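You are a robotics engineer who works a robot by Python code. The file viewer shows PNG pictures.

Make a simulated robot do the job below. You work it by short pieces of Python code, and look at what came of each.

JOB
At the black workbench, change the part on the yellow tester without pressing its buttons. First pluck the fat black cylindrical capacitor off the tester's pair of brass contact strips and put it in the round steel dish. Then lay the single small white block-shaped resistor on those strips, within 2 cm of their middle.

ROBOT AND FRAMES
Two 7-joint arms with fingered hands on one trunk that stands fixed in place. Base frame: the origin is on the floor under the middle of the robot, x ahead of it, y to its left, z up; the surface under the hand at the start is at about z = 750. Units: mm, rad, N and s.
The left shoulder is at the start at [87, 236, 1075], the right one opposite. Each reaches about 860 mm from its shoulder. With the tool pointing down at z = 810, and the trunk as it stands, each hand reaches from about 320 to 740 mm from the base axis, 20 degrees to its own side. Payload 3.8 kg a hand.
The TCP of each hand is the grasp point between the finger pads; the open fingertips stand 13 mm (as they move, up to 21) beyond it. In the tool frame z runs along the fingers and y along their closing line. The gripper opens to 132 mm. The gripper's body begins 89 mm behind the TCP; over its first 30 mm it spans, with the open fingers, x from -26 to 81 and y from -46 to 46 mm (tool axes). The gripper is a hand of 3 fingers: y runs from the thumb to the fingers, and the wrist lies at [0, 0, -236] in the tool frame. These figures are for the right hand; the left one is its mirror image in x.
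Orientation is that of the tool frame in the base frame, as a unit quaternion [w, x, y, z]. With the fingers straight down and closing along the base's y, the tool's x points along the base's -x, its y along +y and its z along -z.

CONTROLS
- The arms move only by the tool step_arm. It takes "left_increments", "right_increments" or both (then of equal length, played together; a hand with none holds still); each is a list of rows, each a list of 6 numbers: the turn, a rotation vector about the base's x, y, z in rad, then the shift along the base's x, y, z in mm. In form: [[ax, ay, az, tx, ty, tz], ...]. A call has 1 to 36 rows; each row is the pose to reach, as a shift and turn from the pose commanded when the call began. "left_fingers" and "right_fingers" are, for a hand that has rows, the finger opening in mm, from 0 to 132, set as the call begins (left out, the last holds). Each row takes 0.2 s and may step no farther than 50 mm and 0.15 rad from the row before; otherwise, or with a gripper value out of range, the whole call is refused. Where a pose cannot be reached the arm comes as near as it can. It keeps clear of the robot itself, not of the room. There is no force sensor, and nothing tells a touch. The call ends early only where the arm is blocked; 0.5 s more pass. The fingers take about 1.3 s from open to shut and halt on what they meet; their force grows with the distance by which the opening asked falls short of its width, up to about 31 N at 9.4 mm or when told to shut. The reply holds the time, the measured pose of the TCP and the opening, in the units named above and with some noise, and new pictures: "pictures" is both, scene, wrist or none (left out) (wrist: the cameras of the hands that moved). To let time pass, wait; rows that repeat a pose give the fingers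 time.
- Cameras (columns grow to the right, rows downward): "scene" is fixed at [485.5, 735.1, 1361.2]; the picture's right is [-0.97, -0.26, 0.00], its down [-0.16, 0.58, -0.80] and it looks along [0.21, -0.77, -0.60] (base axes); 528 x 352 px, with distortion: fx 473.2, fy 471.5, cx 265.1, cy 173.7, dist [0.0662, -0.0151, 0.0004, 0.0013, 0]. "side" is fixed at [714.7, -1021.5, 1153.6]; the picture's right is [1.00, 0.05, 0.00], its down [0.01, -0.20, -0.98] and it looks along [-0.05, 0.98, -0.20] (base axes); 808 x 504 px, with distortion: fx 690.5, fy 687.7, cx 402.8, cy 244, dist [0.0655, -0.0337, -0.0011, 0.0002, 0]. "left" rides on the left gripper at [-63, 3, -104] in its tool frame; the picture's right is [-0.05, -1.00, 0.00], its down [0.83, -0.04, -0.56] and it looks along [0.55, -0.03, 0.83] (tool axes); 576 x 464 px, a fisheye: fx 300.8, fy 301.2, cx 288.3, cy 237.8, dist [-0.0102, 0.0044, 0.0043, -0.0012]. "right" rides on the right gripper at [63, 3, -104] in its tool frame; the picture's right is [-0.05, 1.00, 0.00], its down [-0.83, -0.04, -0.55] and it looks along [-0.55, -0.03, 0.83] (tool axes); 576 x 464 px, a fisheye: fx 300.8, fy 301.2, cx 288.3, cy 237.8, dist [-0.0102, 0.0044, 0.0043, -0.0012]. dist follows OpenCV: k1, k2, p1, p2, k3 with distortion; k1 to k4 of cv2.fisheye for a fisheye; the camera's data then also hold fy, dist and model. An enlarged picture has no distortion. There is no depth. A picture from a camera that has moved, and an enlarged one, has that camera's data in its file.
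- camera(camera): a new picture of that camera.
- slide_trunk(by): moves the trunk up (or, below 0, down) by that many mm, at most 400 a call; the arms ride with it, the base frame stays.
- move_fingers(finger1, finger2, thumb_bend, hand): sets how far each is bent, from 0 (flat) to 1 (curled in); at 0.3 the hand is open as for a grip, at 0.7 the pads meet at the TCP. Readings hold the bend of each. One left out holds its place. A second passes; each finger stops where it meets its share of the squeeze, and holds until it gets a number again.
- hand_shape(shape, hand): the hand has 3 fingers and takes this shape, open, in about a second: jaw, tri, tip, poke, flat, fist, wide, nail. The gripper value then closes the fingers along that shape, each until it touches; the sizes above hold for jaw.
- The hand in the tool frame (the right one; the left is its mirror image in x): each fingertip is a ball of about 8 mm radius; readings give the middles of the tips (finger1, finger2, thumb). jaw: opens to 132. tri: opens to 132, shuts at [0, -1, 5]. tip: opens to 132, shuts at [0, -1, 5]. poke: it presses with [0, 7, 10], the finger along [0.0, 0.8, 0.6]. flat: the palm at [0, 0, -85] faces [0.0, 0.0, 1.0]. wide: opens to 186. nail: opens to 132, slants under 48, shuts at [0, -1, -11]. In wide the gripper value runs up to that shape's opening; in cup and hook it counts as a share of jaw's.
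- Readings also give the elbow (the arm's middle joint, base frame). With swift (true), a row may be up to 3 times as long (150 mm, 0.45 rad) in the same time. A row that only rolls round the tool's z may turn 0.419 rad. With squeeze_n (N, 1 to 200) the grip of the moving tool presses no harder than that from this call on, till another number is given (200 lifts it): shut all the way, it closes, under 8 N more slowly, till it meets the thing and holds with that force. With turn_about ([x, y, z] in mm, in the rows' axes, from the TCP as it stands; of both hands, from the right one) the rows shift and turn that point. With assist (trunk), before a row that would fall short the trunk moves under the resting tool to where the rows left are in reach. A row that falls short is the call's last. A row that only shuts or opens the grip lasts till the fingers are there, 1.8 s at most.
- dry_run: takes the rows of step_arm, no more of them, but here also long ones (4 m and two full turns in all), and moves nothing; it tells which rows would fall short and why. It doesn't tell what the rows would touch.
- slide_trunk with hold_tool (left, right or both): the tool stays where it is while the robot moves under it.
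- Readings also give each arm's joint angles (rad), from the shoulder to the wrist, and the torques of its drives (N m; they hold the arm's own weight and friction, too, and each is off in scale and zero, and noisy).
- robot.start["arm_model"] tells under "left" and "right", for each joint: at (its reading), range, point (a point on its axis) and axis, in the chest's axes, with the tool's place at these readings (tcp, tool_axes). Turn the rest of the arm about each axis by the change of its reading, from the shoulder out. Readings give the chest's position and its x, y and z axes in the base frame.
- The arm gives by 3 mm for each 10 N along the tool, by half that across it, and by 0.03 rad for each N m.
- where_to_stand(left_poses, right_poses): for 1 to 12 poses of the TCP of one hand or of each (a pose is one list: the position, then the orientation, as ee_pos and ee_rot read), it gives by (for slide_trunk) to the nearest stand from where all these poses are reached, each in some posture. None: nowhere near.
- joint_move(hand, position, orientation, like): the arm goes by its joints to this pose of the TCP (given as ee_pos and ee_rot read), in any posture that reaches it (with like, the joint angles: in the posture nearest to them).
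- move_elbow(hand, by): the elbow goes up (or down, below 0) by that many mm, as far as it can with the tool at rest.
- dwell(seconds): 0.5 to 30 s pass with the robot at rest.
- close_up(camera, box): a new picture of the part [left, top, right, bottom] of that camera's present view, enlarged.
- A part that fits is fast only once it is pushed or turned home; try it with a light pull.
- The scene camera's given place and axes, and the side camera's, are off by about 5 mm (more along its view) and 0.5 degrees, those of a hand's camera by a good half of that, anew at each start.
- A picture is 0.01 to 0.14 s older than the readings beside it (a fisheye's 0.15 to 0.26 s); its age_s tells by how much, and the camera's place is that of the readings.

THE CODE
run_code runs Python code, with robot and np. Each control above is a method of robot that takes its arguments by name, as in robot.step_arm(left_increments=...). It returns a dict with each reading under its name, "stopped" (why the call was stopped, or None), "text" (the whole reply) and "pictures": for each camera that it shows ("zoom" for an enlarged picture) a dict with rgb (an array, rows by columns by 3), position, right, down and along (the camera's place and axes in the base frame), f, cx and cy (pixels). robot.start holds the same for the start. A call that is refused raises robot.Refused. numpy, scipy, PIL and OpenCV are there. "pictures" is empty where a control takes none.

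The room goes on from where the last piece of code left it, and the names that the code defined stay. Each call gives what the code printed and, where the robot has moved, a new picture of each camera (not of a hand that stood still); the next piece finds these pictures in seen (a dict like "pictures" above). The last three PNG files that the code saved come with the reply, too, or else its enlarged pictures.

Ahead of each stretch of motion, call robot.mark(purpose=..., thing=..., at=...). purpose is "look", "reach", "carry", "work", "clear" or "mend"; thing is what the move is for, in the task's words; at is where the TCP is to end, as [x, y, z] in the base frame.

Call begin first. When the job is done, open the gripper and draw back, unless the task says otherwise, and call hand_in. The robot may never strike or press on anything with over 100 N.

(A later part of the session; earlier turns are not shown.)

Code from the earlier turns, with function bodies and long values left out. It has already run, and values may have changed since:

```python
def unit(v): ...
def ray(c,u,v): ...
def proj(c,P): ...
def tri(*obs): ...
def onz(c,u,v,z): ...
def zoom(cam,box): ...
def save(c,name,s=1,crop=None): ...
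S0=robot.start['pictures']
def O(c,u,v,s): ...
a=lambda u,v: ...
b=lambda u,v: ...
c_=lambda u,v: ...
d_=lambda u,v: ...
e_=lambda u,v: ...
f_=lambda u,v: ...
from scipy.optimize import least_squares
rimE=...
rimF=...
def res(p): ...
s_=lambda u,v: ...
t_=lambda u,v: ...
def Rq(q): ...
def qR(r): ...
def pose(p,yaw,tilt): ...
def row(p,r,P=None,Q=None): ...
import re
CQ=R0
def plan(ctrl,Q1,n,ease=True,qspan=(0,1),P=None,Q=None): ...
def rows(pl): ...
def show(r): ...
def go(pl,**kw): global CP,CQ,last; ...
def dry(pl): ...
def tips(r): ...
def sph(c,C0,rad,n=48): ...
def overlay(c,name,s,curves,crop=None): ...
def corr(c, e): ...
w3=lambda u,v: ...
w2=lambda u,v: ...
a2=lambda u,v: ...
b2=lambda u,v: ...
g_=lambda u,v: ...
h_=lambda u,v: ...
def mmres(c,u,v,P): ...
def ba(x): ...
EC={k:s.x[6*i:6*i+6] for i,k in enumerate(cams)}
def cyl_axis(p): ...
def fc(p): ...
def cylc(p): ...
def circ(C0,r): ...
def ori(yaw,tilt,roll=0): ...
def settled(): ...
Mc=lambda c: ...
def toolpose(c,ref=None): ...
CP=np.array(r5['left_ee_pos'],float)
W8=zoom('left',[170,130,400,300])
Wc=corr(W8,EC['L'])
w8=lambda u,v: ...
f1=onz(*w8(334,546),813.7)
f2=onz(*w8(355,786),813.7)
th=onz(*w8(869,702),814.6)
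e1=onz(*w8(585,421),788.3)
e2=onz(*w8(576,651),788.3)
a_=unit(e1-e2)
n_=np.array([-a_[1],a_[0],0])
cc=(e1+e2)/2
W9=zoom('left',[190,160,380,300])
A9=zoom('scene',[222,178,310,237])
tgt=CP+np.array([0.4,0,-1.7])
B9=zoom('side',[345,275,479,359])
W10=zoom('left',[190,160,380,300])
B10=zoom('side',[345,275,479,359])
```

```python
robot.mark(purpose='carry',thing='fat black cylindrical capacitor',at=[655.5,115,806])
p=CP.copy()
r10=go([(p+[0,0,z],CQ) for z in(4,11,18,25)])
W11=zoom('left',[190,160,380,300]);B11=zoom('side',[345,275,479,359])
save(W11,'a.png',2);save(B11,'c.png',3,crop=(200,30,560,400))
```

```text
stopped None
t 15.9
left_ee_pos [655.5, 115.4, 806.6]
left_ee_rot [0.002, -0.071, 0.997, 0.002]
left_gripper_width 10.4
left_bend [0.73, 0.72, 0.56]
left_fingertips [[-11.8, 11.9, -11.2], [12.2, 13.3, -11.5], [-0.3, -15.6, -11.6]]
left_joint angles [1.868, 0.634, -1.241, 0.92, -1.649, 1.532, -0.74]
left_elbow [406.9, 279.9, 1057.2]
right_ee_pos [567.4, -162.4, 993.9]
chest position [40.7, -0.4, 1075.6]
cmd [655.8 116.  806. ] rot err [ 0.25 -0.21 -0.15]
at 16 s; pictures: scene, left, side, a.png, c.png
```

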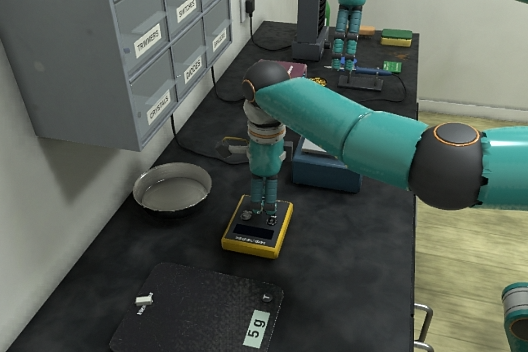

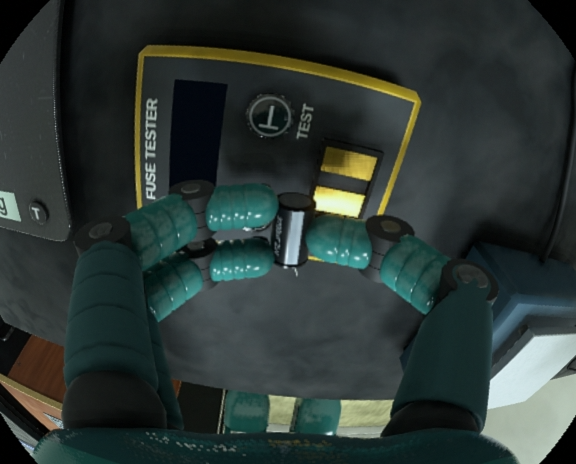

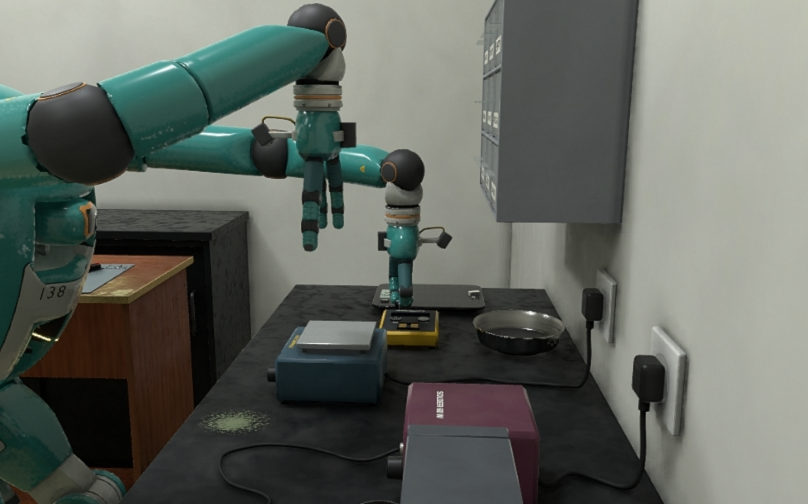

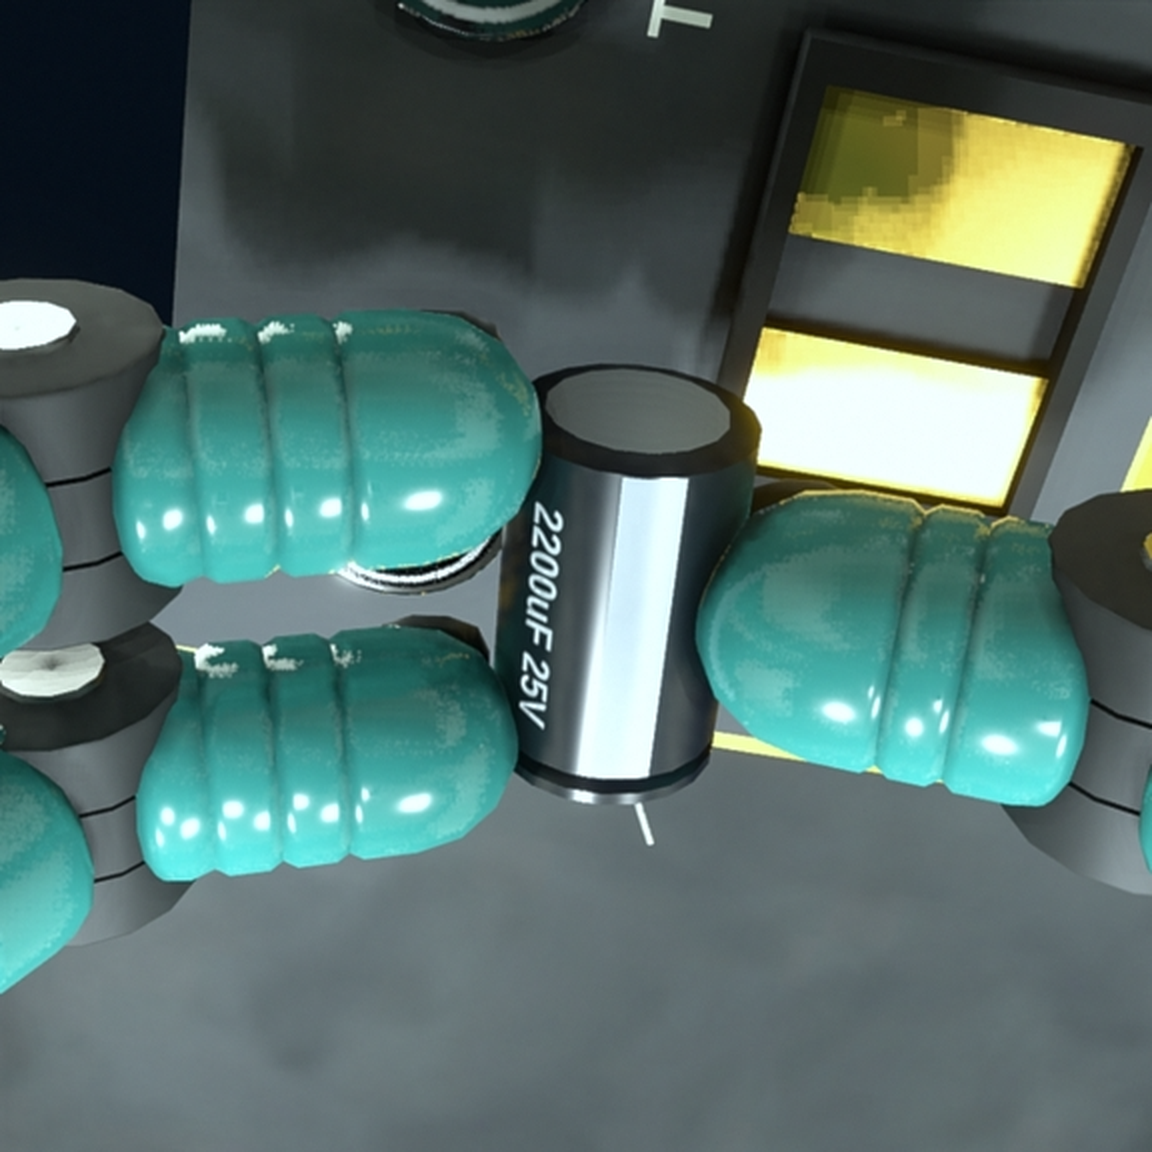

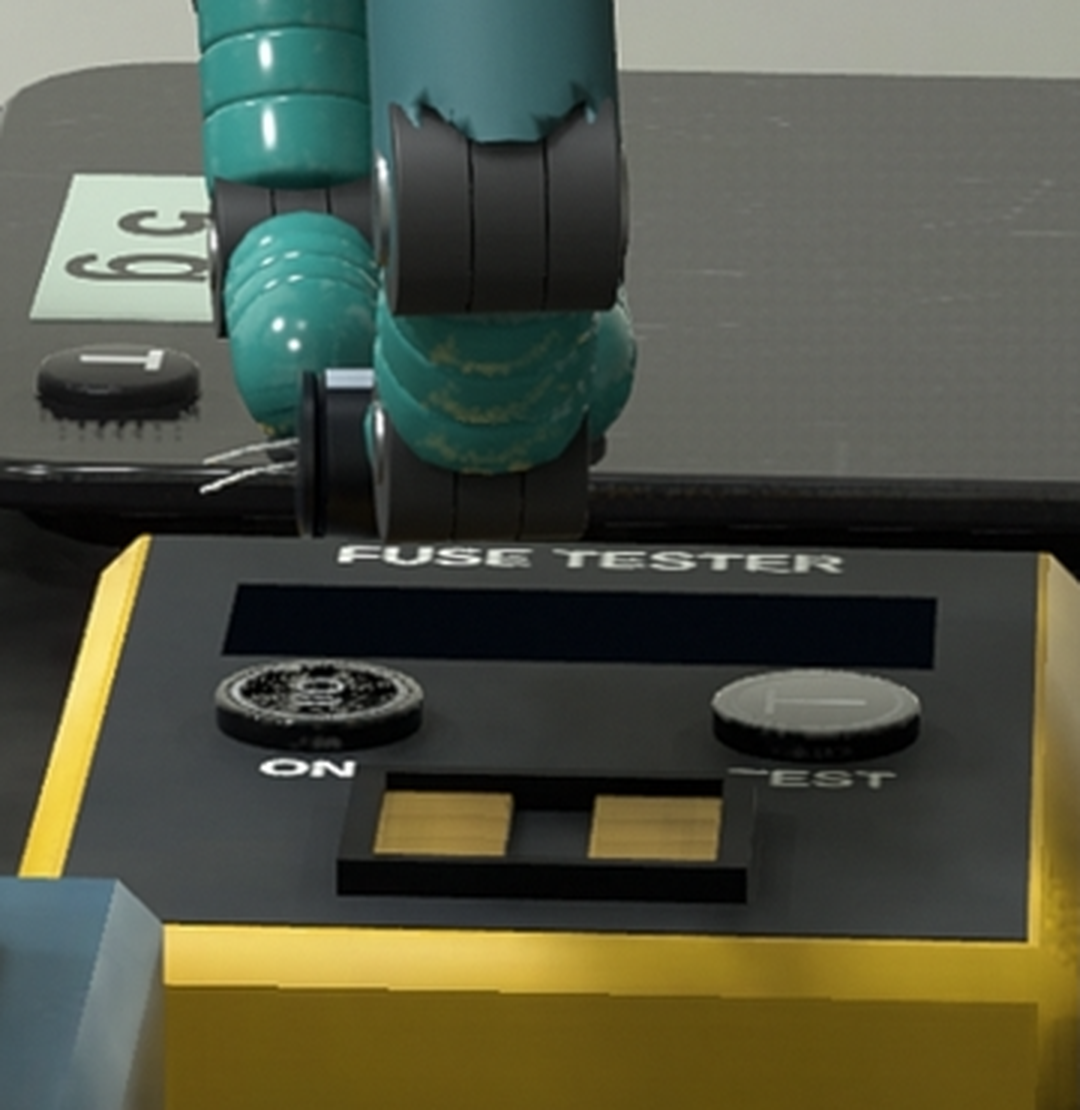

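```python
def K(k,o): return (corr(o[0],EC[k]),o[1],o[2])
def res(p):
    r=[]
    for k,ff,L in(('sc',e_,rimE),('sd',f_,rimF)):
        for u,v in L:
            o,d=ray(*K(k,ff(u,v))); P=o+d*(p[2]-o[2])/d[2]; r.append(np.hypot(*(P[:2]-p[:2]))-p[3])
    return r
s=least_squares(res,[850,100,790,70]); dish=s.x; print('dish',s.x.round(1),np.round(s.fun,1))
print('cab +y',tri(K('sc',s_(350,377)),K('sd',t_(815,320))))
print('cab -y',tri(K('sc',s_(578,105)),K('sd',t_(843,376))))
RC={}
for k,o in {'+x-y':[d_(376,306),f_(275,104)],'-x-y':[d_(551,293),f_(186,113)],'-x+y':[d_(544,350),f_(172,100)],'+x+y':[d_(370,365),f_(259,92)]}.items():
    RC[k]=tri(K('sc',o[0]),K('sd',o[1])); print(k,RC[k])
# dish floor: inner floor edge points
flE=[(215,450),(260,350),(350,290),(450,245),(580,226),(700,235),(800,285),(860,360)]
flF=[(350,468),(450,442),(560,433),(680,442),(800,466),(890,500)]
def res2(p):
    r=[]
    for k,ff,L in(('sc',e_,flE),('sd',f_,flF)):
        for u,v in L:
            o,d=ray(*K(k,ff(u,v))); P=o+d*(p[0]-o[2])/d[2]; r.append(np.hypot(*(P[:2]-dish[:2]))-p[1])
    return r
s=least_squares(res2,[755,60]);print('floor',s.x.round(1),s.fun.round(1))
```

```text
dish [850.6  90.5 791.7  74.9] [-0.4 -0.9 -0.5  0.   0.5  0.2 -1.   0.  -0.2  0.2  0.2  0.2 -0.4 -0.2
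 -0.   0.1  0.5  0.6  0.6 -0.5 -0.2 -0.1  0.8  1.5  0.4 -0.8 -0.6  0.1]
cab +y (array([791.3, 265.2, 997.7]), [2.3, 2.3])
cab -y (array([ 791.9, -122.9, 1001.8]), [1.1, 1.1])
+x-y (array([800.7, 339. , 776.1]), [0.0, 0.0])
-x-y (array([780.4, 331.1, 775.8]), [0.1, 0.1])
-x+y (array([777.3, 339.7, 776.2]), [0.4, 0.4])
+x+y (array([797.3, 347.6, 776.3]), [0.3, 0.3])
floor [761.8  63.3] [-0.4  1.1 -0.9  0.5  0.4  1.5 -0.   0.  -1.9 -0.4  1.3  0.3 -0.5 -0.9]
at 16 s; pictures: none, as the robot has not moved
```

```python
Lc=corr(seen['left'],EC['L']); Qh=Rq(r10['left_ee_rot']); Ph=np.array(r10['left_ee_pos'])
def ontoolx(c,u,v,x,P=Ph,Q=Qh):
    o,d=ray(c,u,v);o=Q.inv().apply(o-P);d=Q.inv().apply(d);return (o+d*(x-o[0])/d[0]).round(1)
print(ontoolx(Lc,190,188,-21.5),ontoolx(Lc,100,231,-22.5),ontoolx(Lc,392,226,-11),ontoolx(Lc,470,277,-12.5))
def hand_pts(open_=0):
    out=[]
    def seg(a,b,r0,r1,n=6):
        for t in np.linspace(0,1,n): out.append((np.array(a)*(1-t)+np.array(b)*t,r0*(1-t)+r1*t))
    for x in(-12,12):
        seg((x,12+open_,-11),(x,34+open_,-17),9,11.5);seg((x,34+open_,-17),(x,55+open_*.7,-42),11.5,13);seg((x,55+open_*.7,-42),(x,25,-95),13,13)
    seg((0,-15-open_,-12),(0,-36-open_,-18),10,13);seg((0,-36-open_,-18),(0,-58-open_*.7,-45),13,15);seg((0,-58-open_*.7,-45),(0,-25,-95),15,14)
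    return out
def dish_clear(P,Q,open_=0):
    m=1e9
    prof=[(75,791.7),(72,789),(70,780),(67,770),(63,762)]
    for t,r in hand_pts(open_):
        p=P+Q.apply(t);rho=np.hypot(*(p[:2]-dish[:2]))
        m=min(m,min(np.hypot(rho-a,p[2]-b) for a,b in prof)-r)
    return round(m,1)
def cab_clear(P,Q):
    m=1e9
    for t,r in[((0,0,-236),50),((0,0,-190),45),((0,0,-150),45),((-63,3,-104),30)]:
        p=P+Q.apply(t);q=np.clip(p,[778,-125,997],[945,268,1400]);m=min(m,np.linalg.norm(p-q)-r)
    return round(m,1)
for x in(830,838,846,854):
  for tilt in(35,40,45):
    P=np.array([x,92,772.]);Q=ori(-10,tilt)
    ok=robot.dry_run(left_increments=[row(P,Q,CP,CQ)])['text'].split('left fingertips')[0]
    print(x,tilt,dish_clear(P,Q),dish_clear(P,Q,8),cab_clear(P,Q),cab_clear(P+[0,0,35],Q),'OK' if 'every' in ok else re.findall('short by [\d.]+',ok))
```

```text
code27:30: SyntaxWarning: invalid escape sequence '\d'
  print(x,tilt,dish_clear(P,Q),dish_clear(P,Q,8),cab_clear(P,Q),cab_clear(P+[0,0,35],Q),'OK' if 'every' in ok else re.findall('short by [\d.]+',ok))
[-21.5  32.2 -15.4] [-22.5  50.8 -44.6] [-11.  -38.3 -17.1] [-12.5 -55.7 -46.4]
830 35 -7.2 -9.7 37.3 20.1 ['short by 15.0']
830 40 -9.9 -12.0 57.0 36.5 OK
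830 45 -10.9 -9.5 76.1 41.9 OK
838 35 -4.4 -7.4 29.9 13.5 ['short by 34.0']
838 40 -7.9 -9.9 49.7 29.9 OK
838 45 -11.4 -11.1 69.4 41.9 OK
846 35 -2.4 -5.0 22.6 7.2 ['short by 54.0']
846 40 -5.4 -8.1 42.6 23.6 ['short by 17.0']
846 45 -8.5 -11.5 62.5 40.0 OK
854 35 -0.3 -3.6 15.5 1.5 ['short by 69.0']
854 40 -3.4 -6.7 35.7 17.7 ['short by 35.0']
854 45 -6.5 -9.5 55.7 34.2 ['short by 7.0']
at 16 s; pictures: scene, side
```

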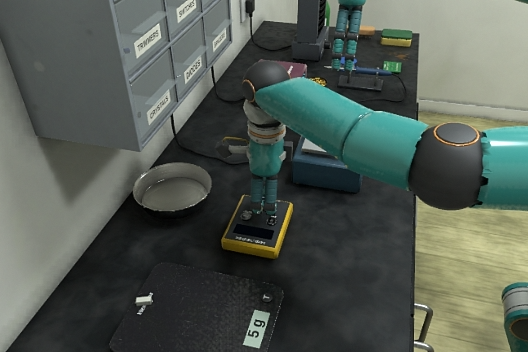

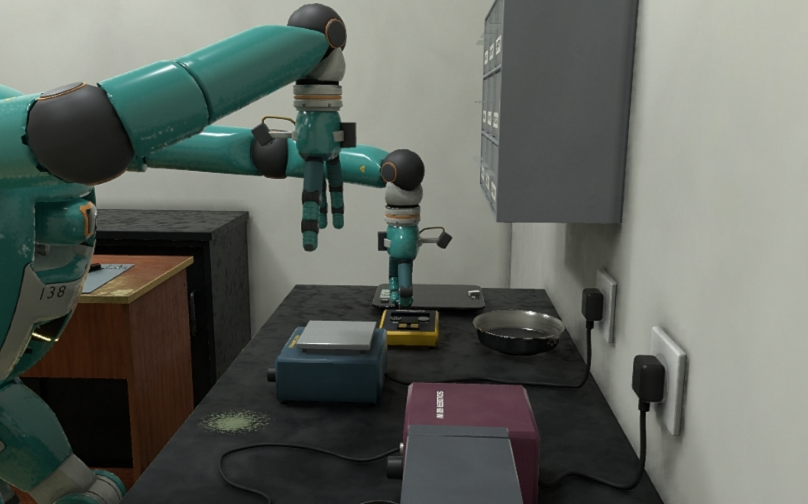

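```python
Z1=zoom('side',[0,330,270,504]);Z2=zoom('scene',[380,250,528,352]);Z3=zoom('left',[200,350,380,464])
save(Z1,'a.png',1.4);save(Z2,'b.png',2);save(S0['left'],'c.png',2.2)
```

```text
at 16 s; pictures: a.png, b.png, c.png
```

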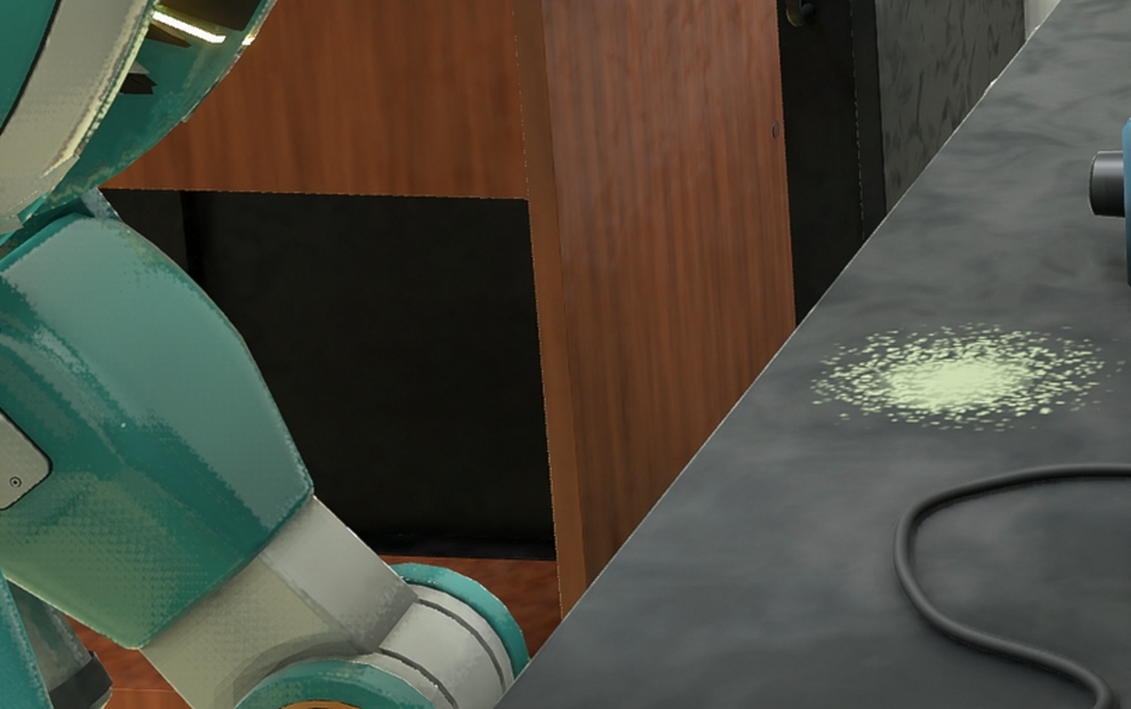

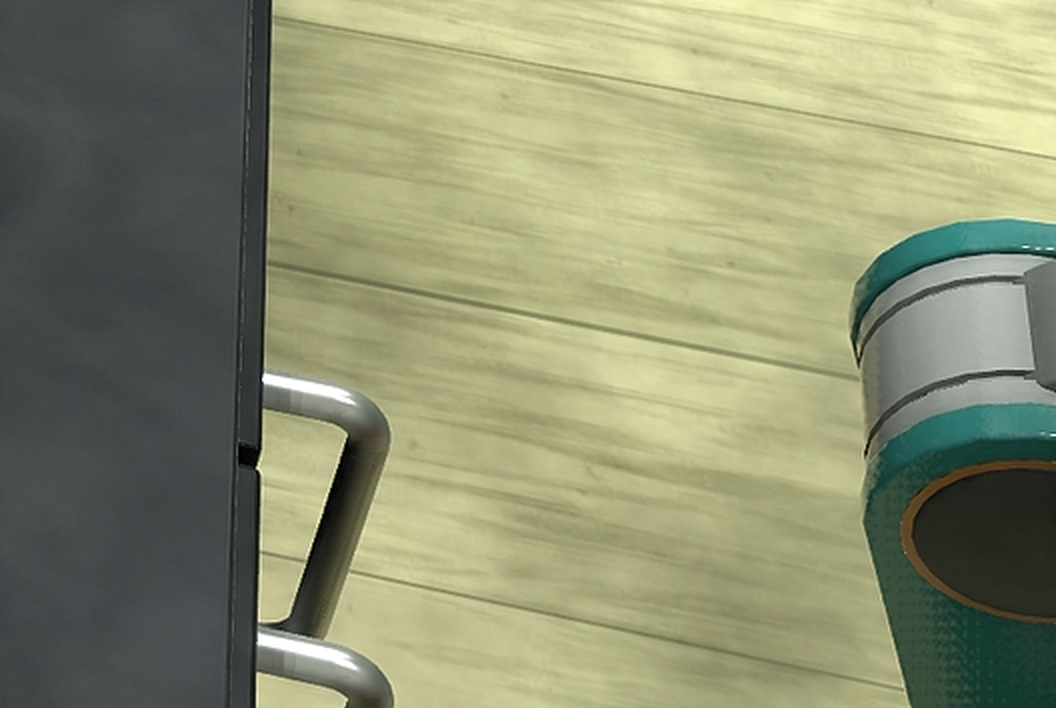

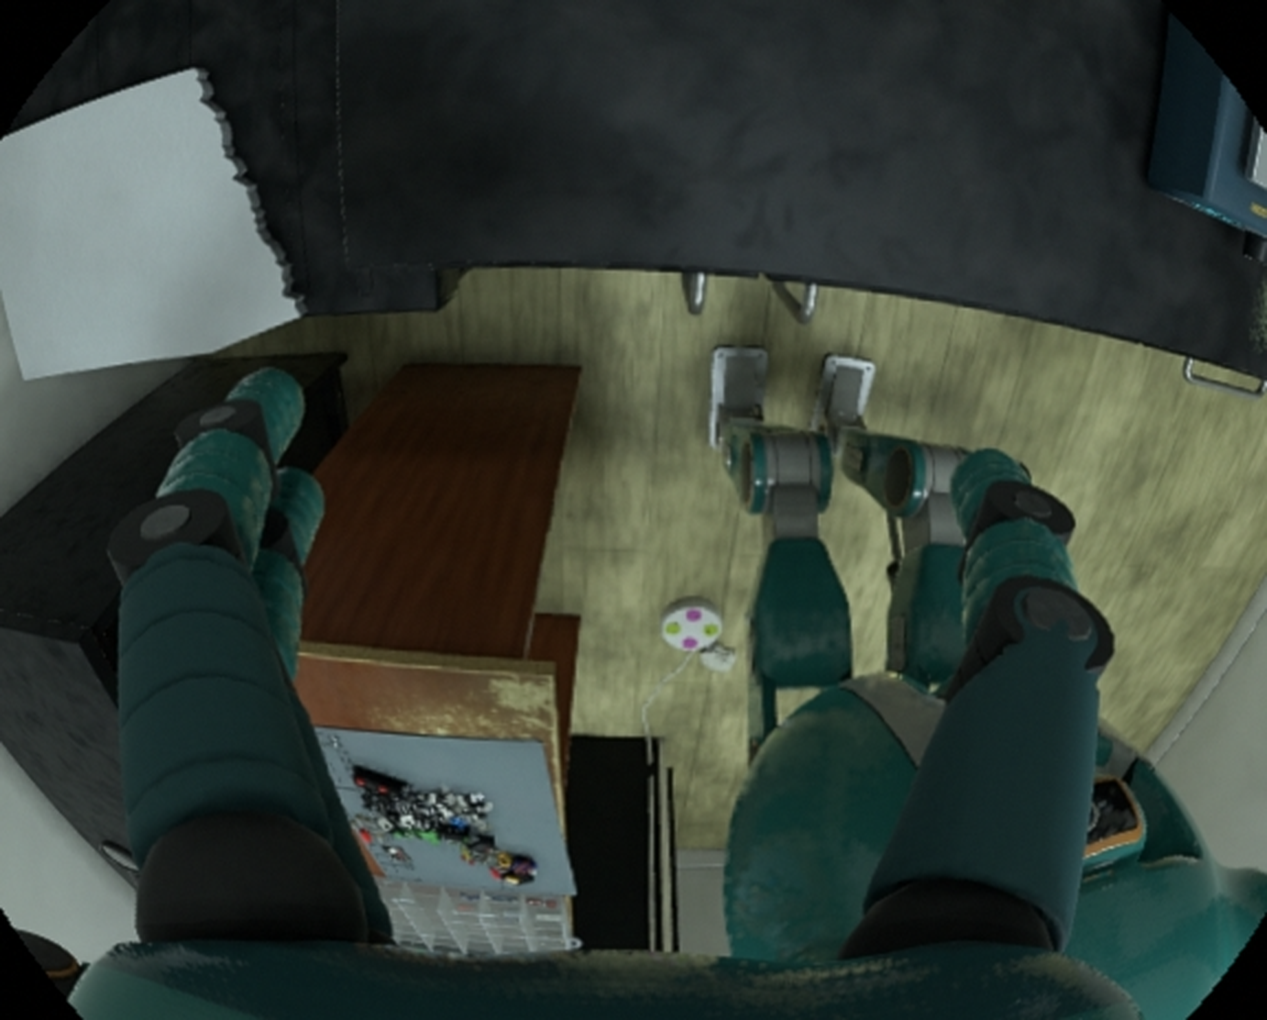

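```python
print('knee hub',tri(O(Z2,1005,543,2),O(S0['left'],746,476,2.2)))
print('knee front',tri(O(Z2,862,470,2),O(S0['left'],757,433,2.2)))
print('handle',tri(O(Z2,372,410,2),O(S0['left'],808,312,2.2)))
def hand_pts(open_=0):
    out=[]
    def seg(a,b,r0,r1,n=6):
        for t in np.linspace(0,1,n): out.append((np.array(a)*(1-t)+np.array(b)*t,r0*(1-t)+r1*t))
    for x in(-12,12):
        seg((x,12+open_,-11),(x,32+open_,-15.5),9,11.5);seg((x,32+open_,-15.5),(x,51+open_*.7,-44.5),11.5,13);seg((x,51+open_*.7,-44.5),(x,25,-95),13,13)
    seg((0,-15-open_,-12),(0,-38-open_,-17),10,13);seg((0,-38-open_,-17),(0,-56-open_*.7,-46),13,15);seg((0,-56-open_*.7,-46),(0,-25,-95),15,14)
    return out
def reach(P,Q,sh): return np.linalg.norm(P+Q.apply([0,0,-236])-np.array(sh))
sh200=(87+57,236,875)
out=[]
for x in(850,856,862,868,874):
 for y in(82,86,90):
  for tilt in(34,38,42,46):
   for yaw in(-20,-10,0):
    for z in(772,776):
     P=np.array([x,y,z],float);Q=ori(yaw,tilt)
     rc=reach(P,Q,sh200)
     if rc>622: continue
     cb=cab_clear(P,Q)
     if cb<15: continue
     out.append((z,dish_clear(P,Q,6),x,y,tilt,yaw,cb,round(rc)))
for z in(772,776): print(sorted([o for o in out if o[0]==z],key=lambda o:-o[1])[:8])
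```

```text
knee hub (array([231.5, 207.1, 718.1]), [15.6, 15.6])
knee front (array([269.5, 207.8, 733.3]), [18.8, 18.8])
handle (array([356.3, 178.8, 693.5]), [8.0, 8.0])
[(772, np.float64(5.2), 868, 86, 38, -10, np.float64(15.9), 600), (772, np.float64(4.6), 868, 90, 38, 0, np.float64(17.7), 603), (772, np.float64(4.2), 874, 86, 42, -10, np.float64(27.5), 592), (772, np.float64(4.2), 874, 90, 42, 0, np.float64(29.3), 595), (772, np.float64(4.1), 874, 82, 42, -20, np.float64(22.2), 595), (772, np.float64(3.9), 862, 86, 38, -10, np.float64(20.8), 594), (772, np.float64(3.4), 868, 86, 42, -10, np.float64(32.2), 586), (772, np.float64(3.3), 868, 82, 42, -20, np.float64(26.6), 589)]
[(776, np.float64(7.2), 868, 90, 38, 0, np.float64(15.5), 603), (776, np.float64(6.4), 862, 86, 38, -10, np.float64(18.7), 595), (776, np.float64(6.4), 874, 86, 42, -10, np.float64(25.0), 592), (776, np.float64(6.4), 874, 90, 42, 0, np.float64(26.9), 595), (776, np.float64(6.3), 874, 82, 42, -20, np.float64(19.5), 595), (776, np.float64(6.2), 868, 82, 42, -20, np.float64(24.1), 589), (776, np.float64(5.8), 862, 90, 38, 0, np.float64(20.6), 597), (776, np.float64(5.7), 868, 86, 42, -10, np.float64(29.8), 587)]
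at 16 s; pictures: none, as the robot has not moved
```

```python
pl=plan([(670,113,832),(760,100,834),(808,94,828)],ori(-8,39),11,qspan=(0.02,0.9))
print([cab_clear(p,q) for p,q in pl]); dry(pl)
robot.mark(purpose='carry',thing='fat black cylindrical capacitor',at=[808,94,828])
r11=go(pl)
W12=zoom('left',[190,160,380,300]);save(W12,'a.png',1.5)
```

```text
[np.float64(70.7), np.float64(63.0), np.float64(51.4), np.float64(39.8), np.float64(29.5), np.float64(21.6), np.float64(17.1), np.float64(16.0), np.float64(17.1), np.float64(18.1), np.float64(18.5)]
every row is in reach
left fingertips at the last pose, as now bent (base frame): [[812.0, 105.0, 844.0], [793.0, 109.0, 829.0], [798.0, 79.0, 837.0]]
stopped None
t 18.5
left_ee_pos [807.8, 92.9, 828.1]
left_ee_rot [0.333, 0.066, 0.94, -0.023]
left_gripper_width 10.2
left_bend [0.73, 0.73, 0.56]
left_fingertips [[-12.5, 11.1, -10.7], [12.4, 12.5, -10.6], [-0.3, -15.6, -11.6]]
left_joint angles [1.848, 0.588, -1.292, 0.836, -2.033, 0.89, -0.904]
left_elbow [407.2, 268.8, 1042.9]
right_ee_pos [567.4, -162.4, 993.9]
chest position [40.7, -0.4, 1075.6]
cmd [808.  94. 828.] rot err [ 0.04 -0.02 -0.02]
at 19 s; pictures: scene, left, side, a.png
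```

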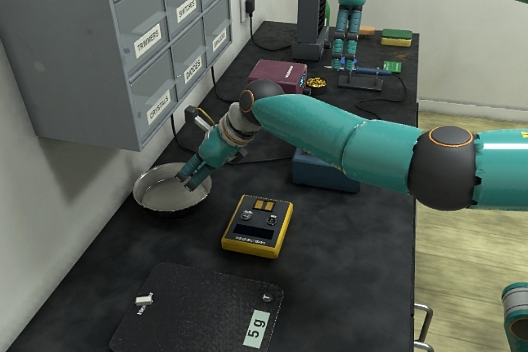

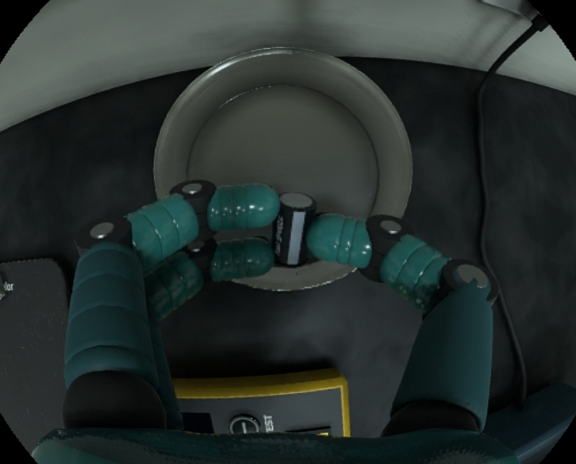

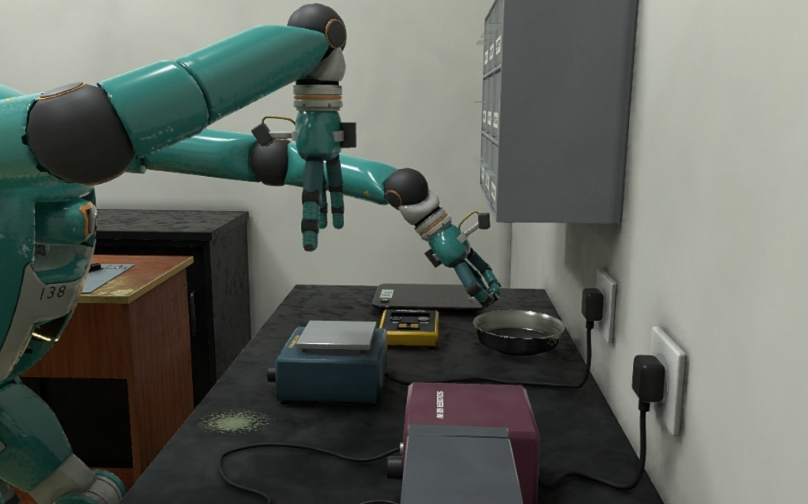

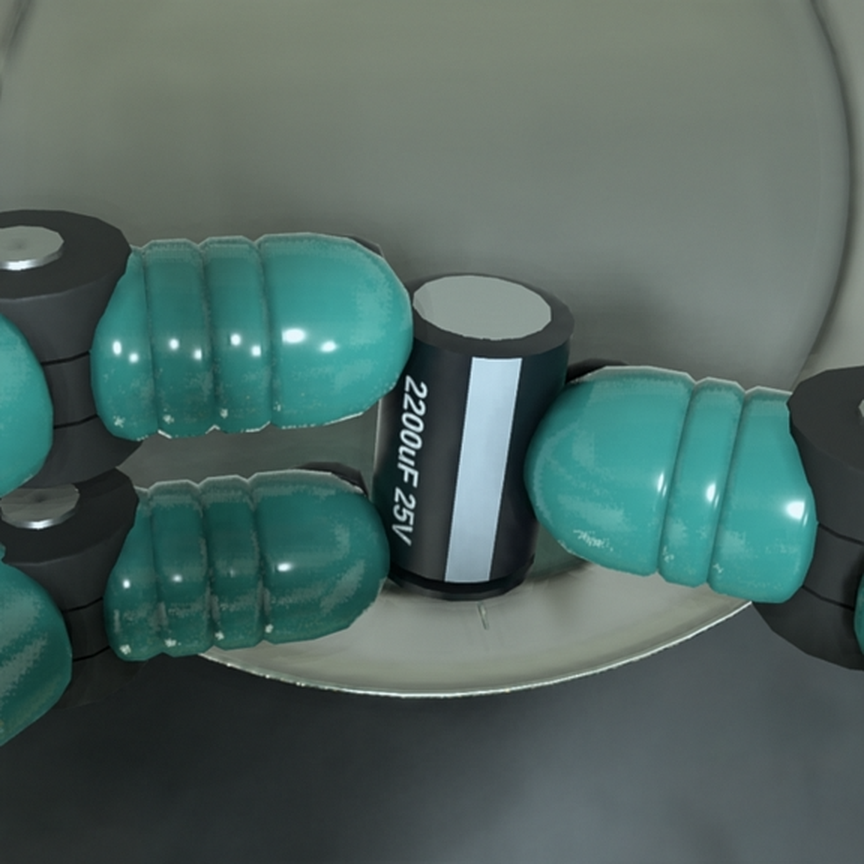

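```python
robot.mark(purpose='carry',thing='fat black cylindrical capacitor',at=[808,94,828])
r12=robot.slide_trunk(by=-200,hold_tool='both'); print(r12['text'])
```

```text
t: 22.8
left_ee_pos: [807.9, 92.9, 828.4]
left_ee_rot: [0.333, 0.066, 0.94, -0.023]
left_gripper_width: 10.1
left_shape: nail
left_bend: [0.73, 0.73, 0.56]
left_fingertips: [[-12.5, 11.1, -10.7], [12.4, 12.5, -10.6], [-0.3, -15.6, -11.6]]
left_joint angles: [2.318, 0.824, -1.182, 1.103, -1.957, 1.276, -0.888]
left_joint torques: [16.72, 4.97, 5.13, -0.42, -0.5, -0.5, 0.01]
left_elbow: [441.8, 303.4, 940.5]
right_ee_pos: [567.3, -162.8, 994.2]
right_ee_rot: [0.0, 0.0, 1.0, 0.0]
right_gripper_width: 131.6
right_shape: jaw
right_bend: [0.3, 0.3, 0.3]
right_fingertips: [[12.1, 74.6, 4.8], [-11.8, 73.3, 5.5], [0.1, -74.4, 4.0]]
right_joint angles: [2.909, 1.005, -1.576, 1.119, -1.065, 2.011, 2.368]
right_joint torques: [9.67, -0.56, 7.1, -1.18, -0.04, -0.24, 0.33]
right_elbow: [363.6, -333.9, 1091.6]
trunk travel left (down, up): [-175.0, 307.0]
chest position: [81.2, -0.5, 882.5]
chest axes: [[0.7707, 0.0, -0.6372], [0.0, 1.0, 0.0], [0.6372, 0.0, 0.7707]]
at 23 s; pictures: scene, side
```

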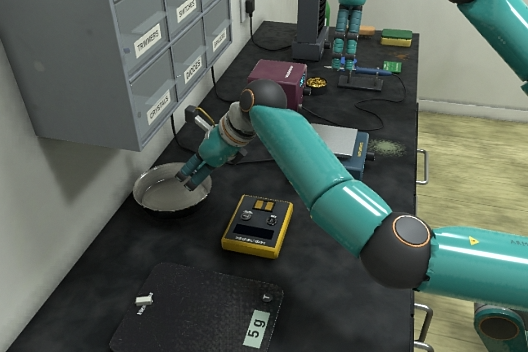

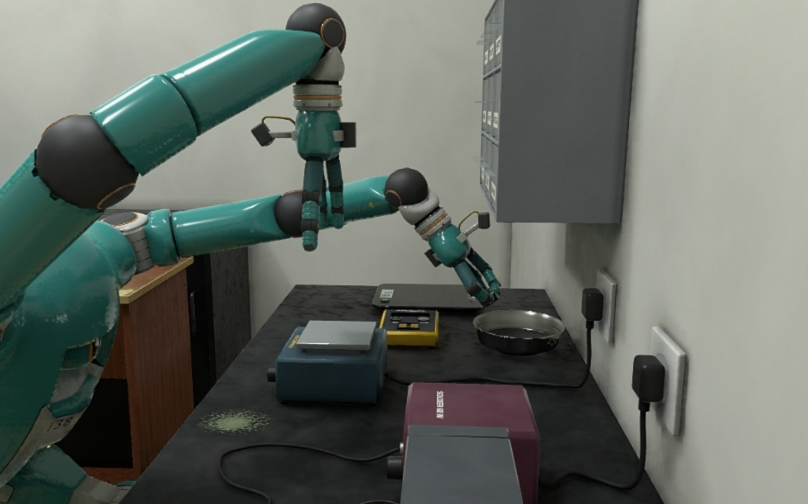

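```python
W13=zoom('left',[145,35,420,300]); Wc=corr(W13,EC['L'])
overlay(Wc,'a.png',2,[(circ([dish[0],dish[1],dish[2]],dish[3]),(255,0,0)),(circ([dish[0],dish[1],761.8],63.3),(0,255,0))])
B13=zoom('side',[450,280,584,364]);Bc=corr(B13,EC['sd'])
overlay(Bc,'b.png',1.6,[(circ([dish[0],dish[1],dish[2]],dish[3]),(255,0,0)),(circ([dish[0],dish[1],761.8],63.3),(0,255,0)),(circ([dish[0],dish[1],750],45),(255,255,0))])
pl=plan([(845,89,806),(864,87,800),(867,87,775)],ori(-8,40),8)
print([(float(cab_clear(p,q)),float(dish_clear(p,q))) for p,q in pl]); dry(pl)
```

```text
[(20.3, 28.6), (25.1, 26.5), (30.2, 26.5), (24.2, 25.9), (22.7, 22.9), (20.2, 16.7), (22.2, 10.9), (23.8, 8.8)]
every row is in reach
left fingertips at the last pose, as now bent (base frame): [[871.0, 97.0, 791.0], [853.0, 100.0, 775.0], [858.0, 71.0, 784.0]]
at 23 s; pictures: scene, side, a.png, b.png
```

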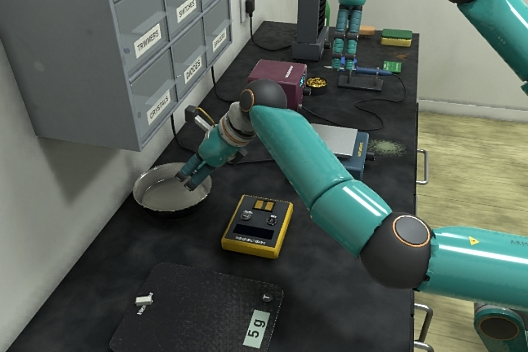

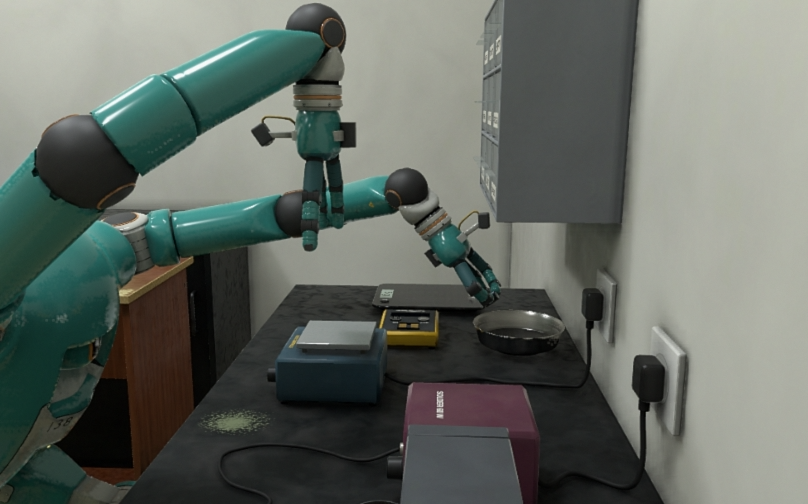

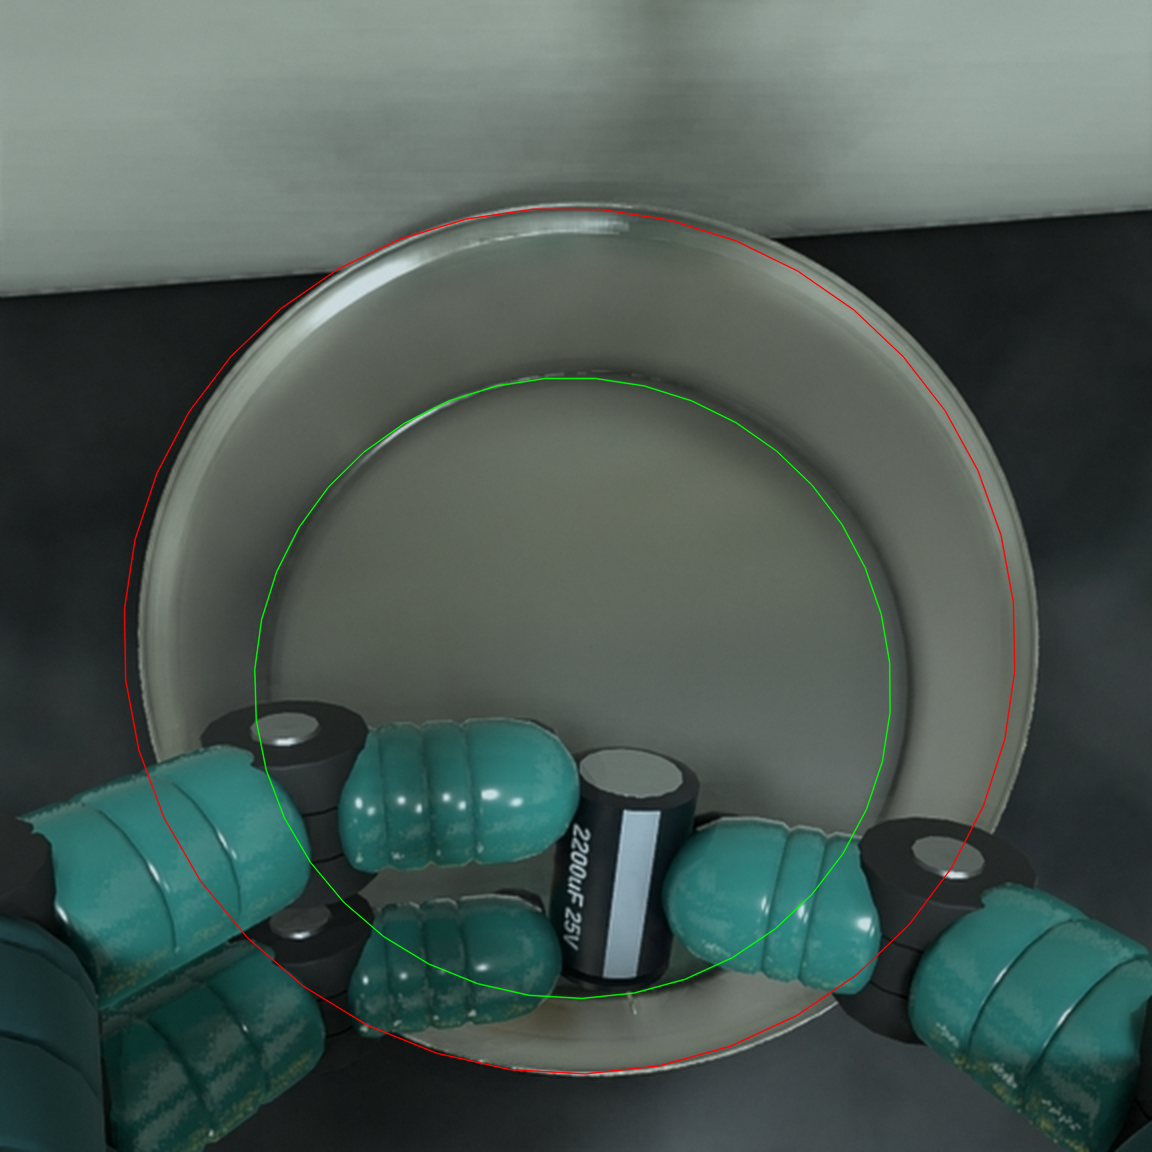

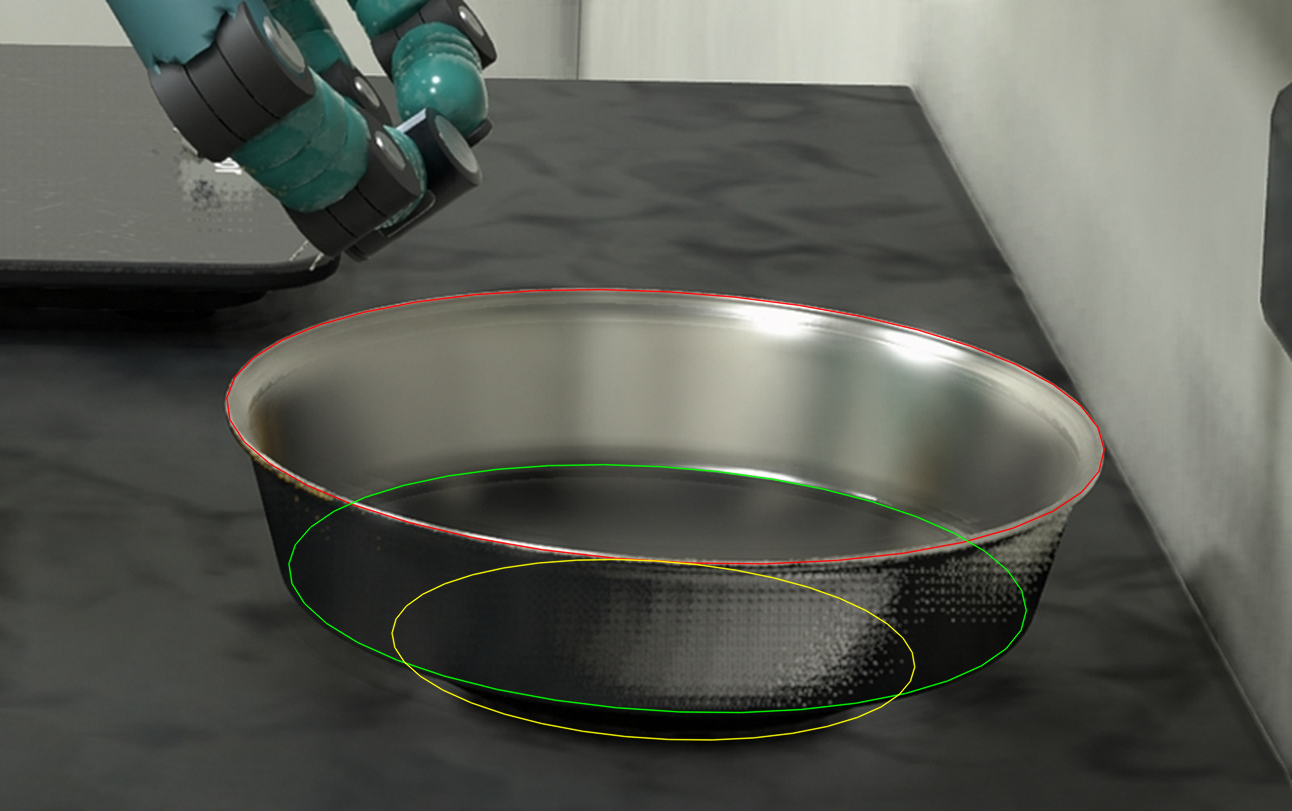

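```python
dish[1]=88.0
pl=plan([(845,88,806),(864,85.5,800),(867,85.5,771)],ori(-8,40),8)
print([(float(cab_clear(p,q)),float(dish_clear(p,q))) for p,q in pl],dish_clear(*pl[-1],7)); 
robot.mark(purpose='carry',thing='fat black cylindrical capacitor',at=[867,85.5,771])
r13=go(pl)
W14=zoom('left',[100,100,480,420]);save(W14,'a.png',1.8)
B14=zoom('side',[450,270,584,364]);save(B14,'b.png',1.5)
A14=zoom('scene',[125,145,231,225]); save(A14,'c.png',2)
```

```text
[(20.4, 28.2), (25.3, 25.8), (29.7, 25.6), (23.9, 24.8), (23.0, 20.8), (21.2, 13.8), (24.2, 7.7), (26.1, 5.9)] 2.0
stopped None
t 24.6
left_ee_pos [868.4, 84.3, 774.7]
left_ee_rot [0.342, 0.066, 0.937, -0.026]
left_gripper_width 10.3
left_bend [0.73, 0.73, 0.56]
left_fingertips [[-12.5, 11.1, -10.7], [11.9, 12.3, -11.9], [-0.3, -15.6, -11.6]]
left_joint angles [2.285, 0.604, -1.19, 0.658, -1.951, 1.084, -1.103]
left_elbow [451.7, 234.4, 912.4]
right_ee_pos [567.0, -162.8, 994.2]
chest position [80.8, -0.6, 882.7]
cmd [867.   85.5 771. ] rot err [-0.22 -0.09 -0.13]
at 25 s; pictures: scene, left, side, a.png, b.png, c.png
```

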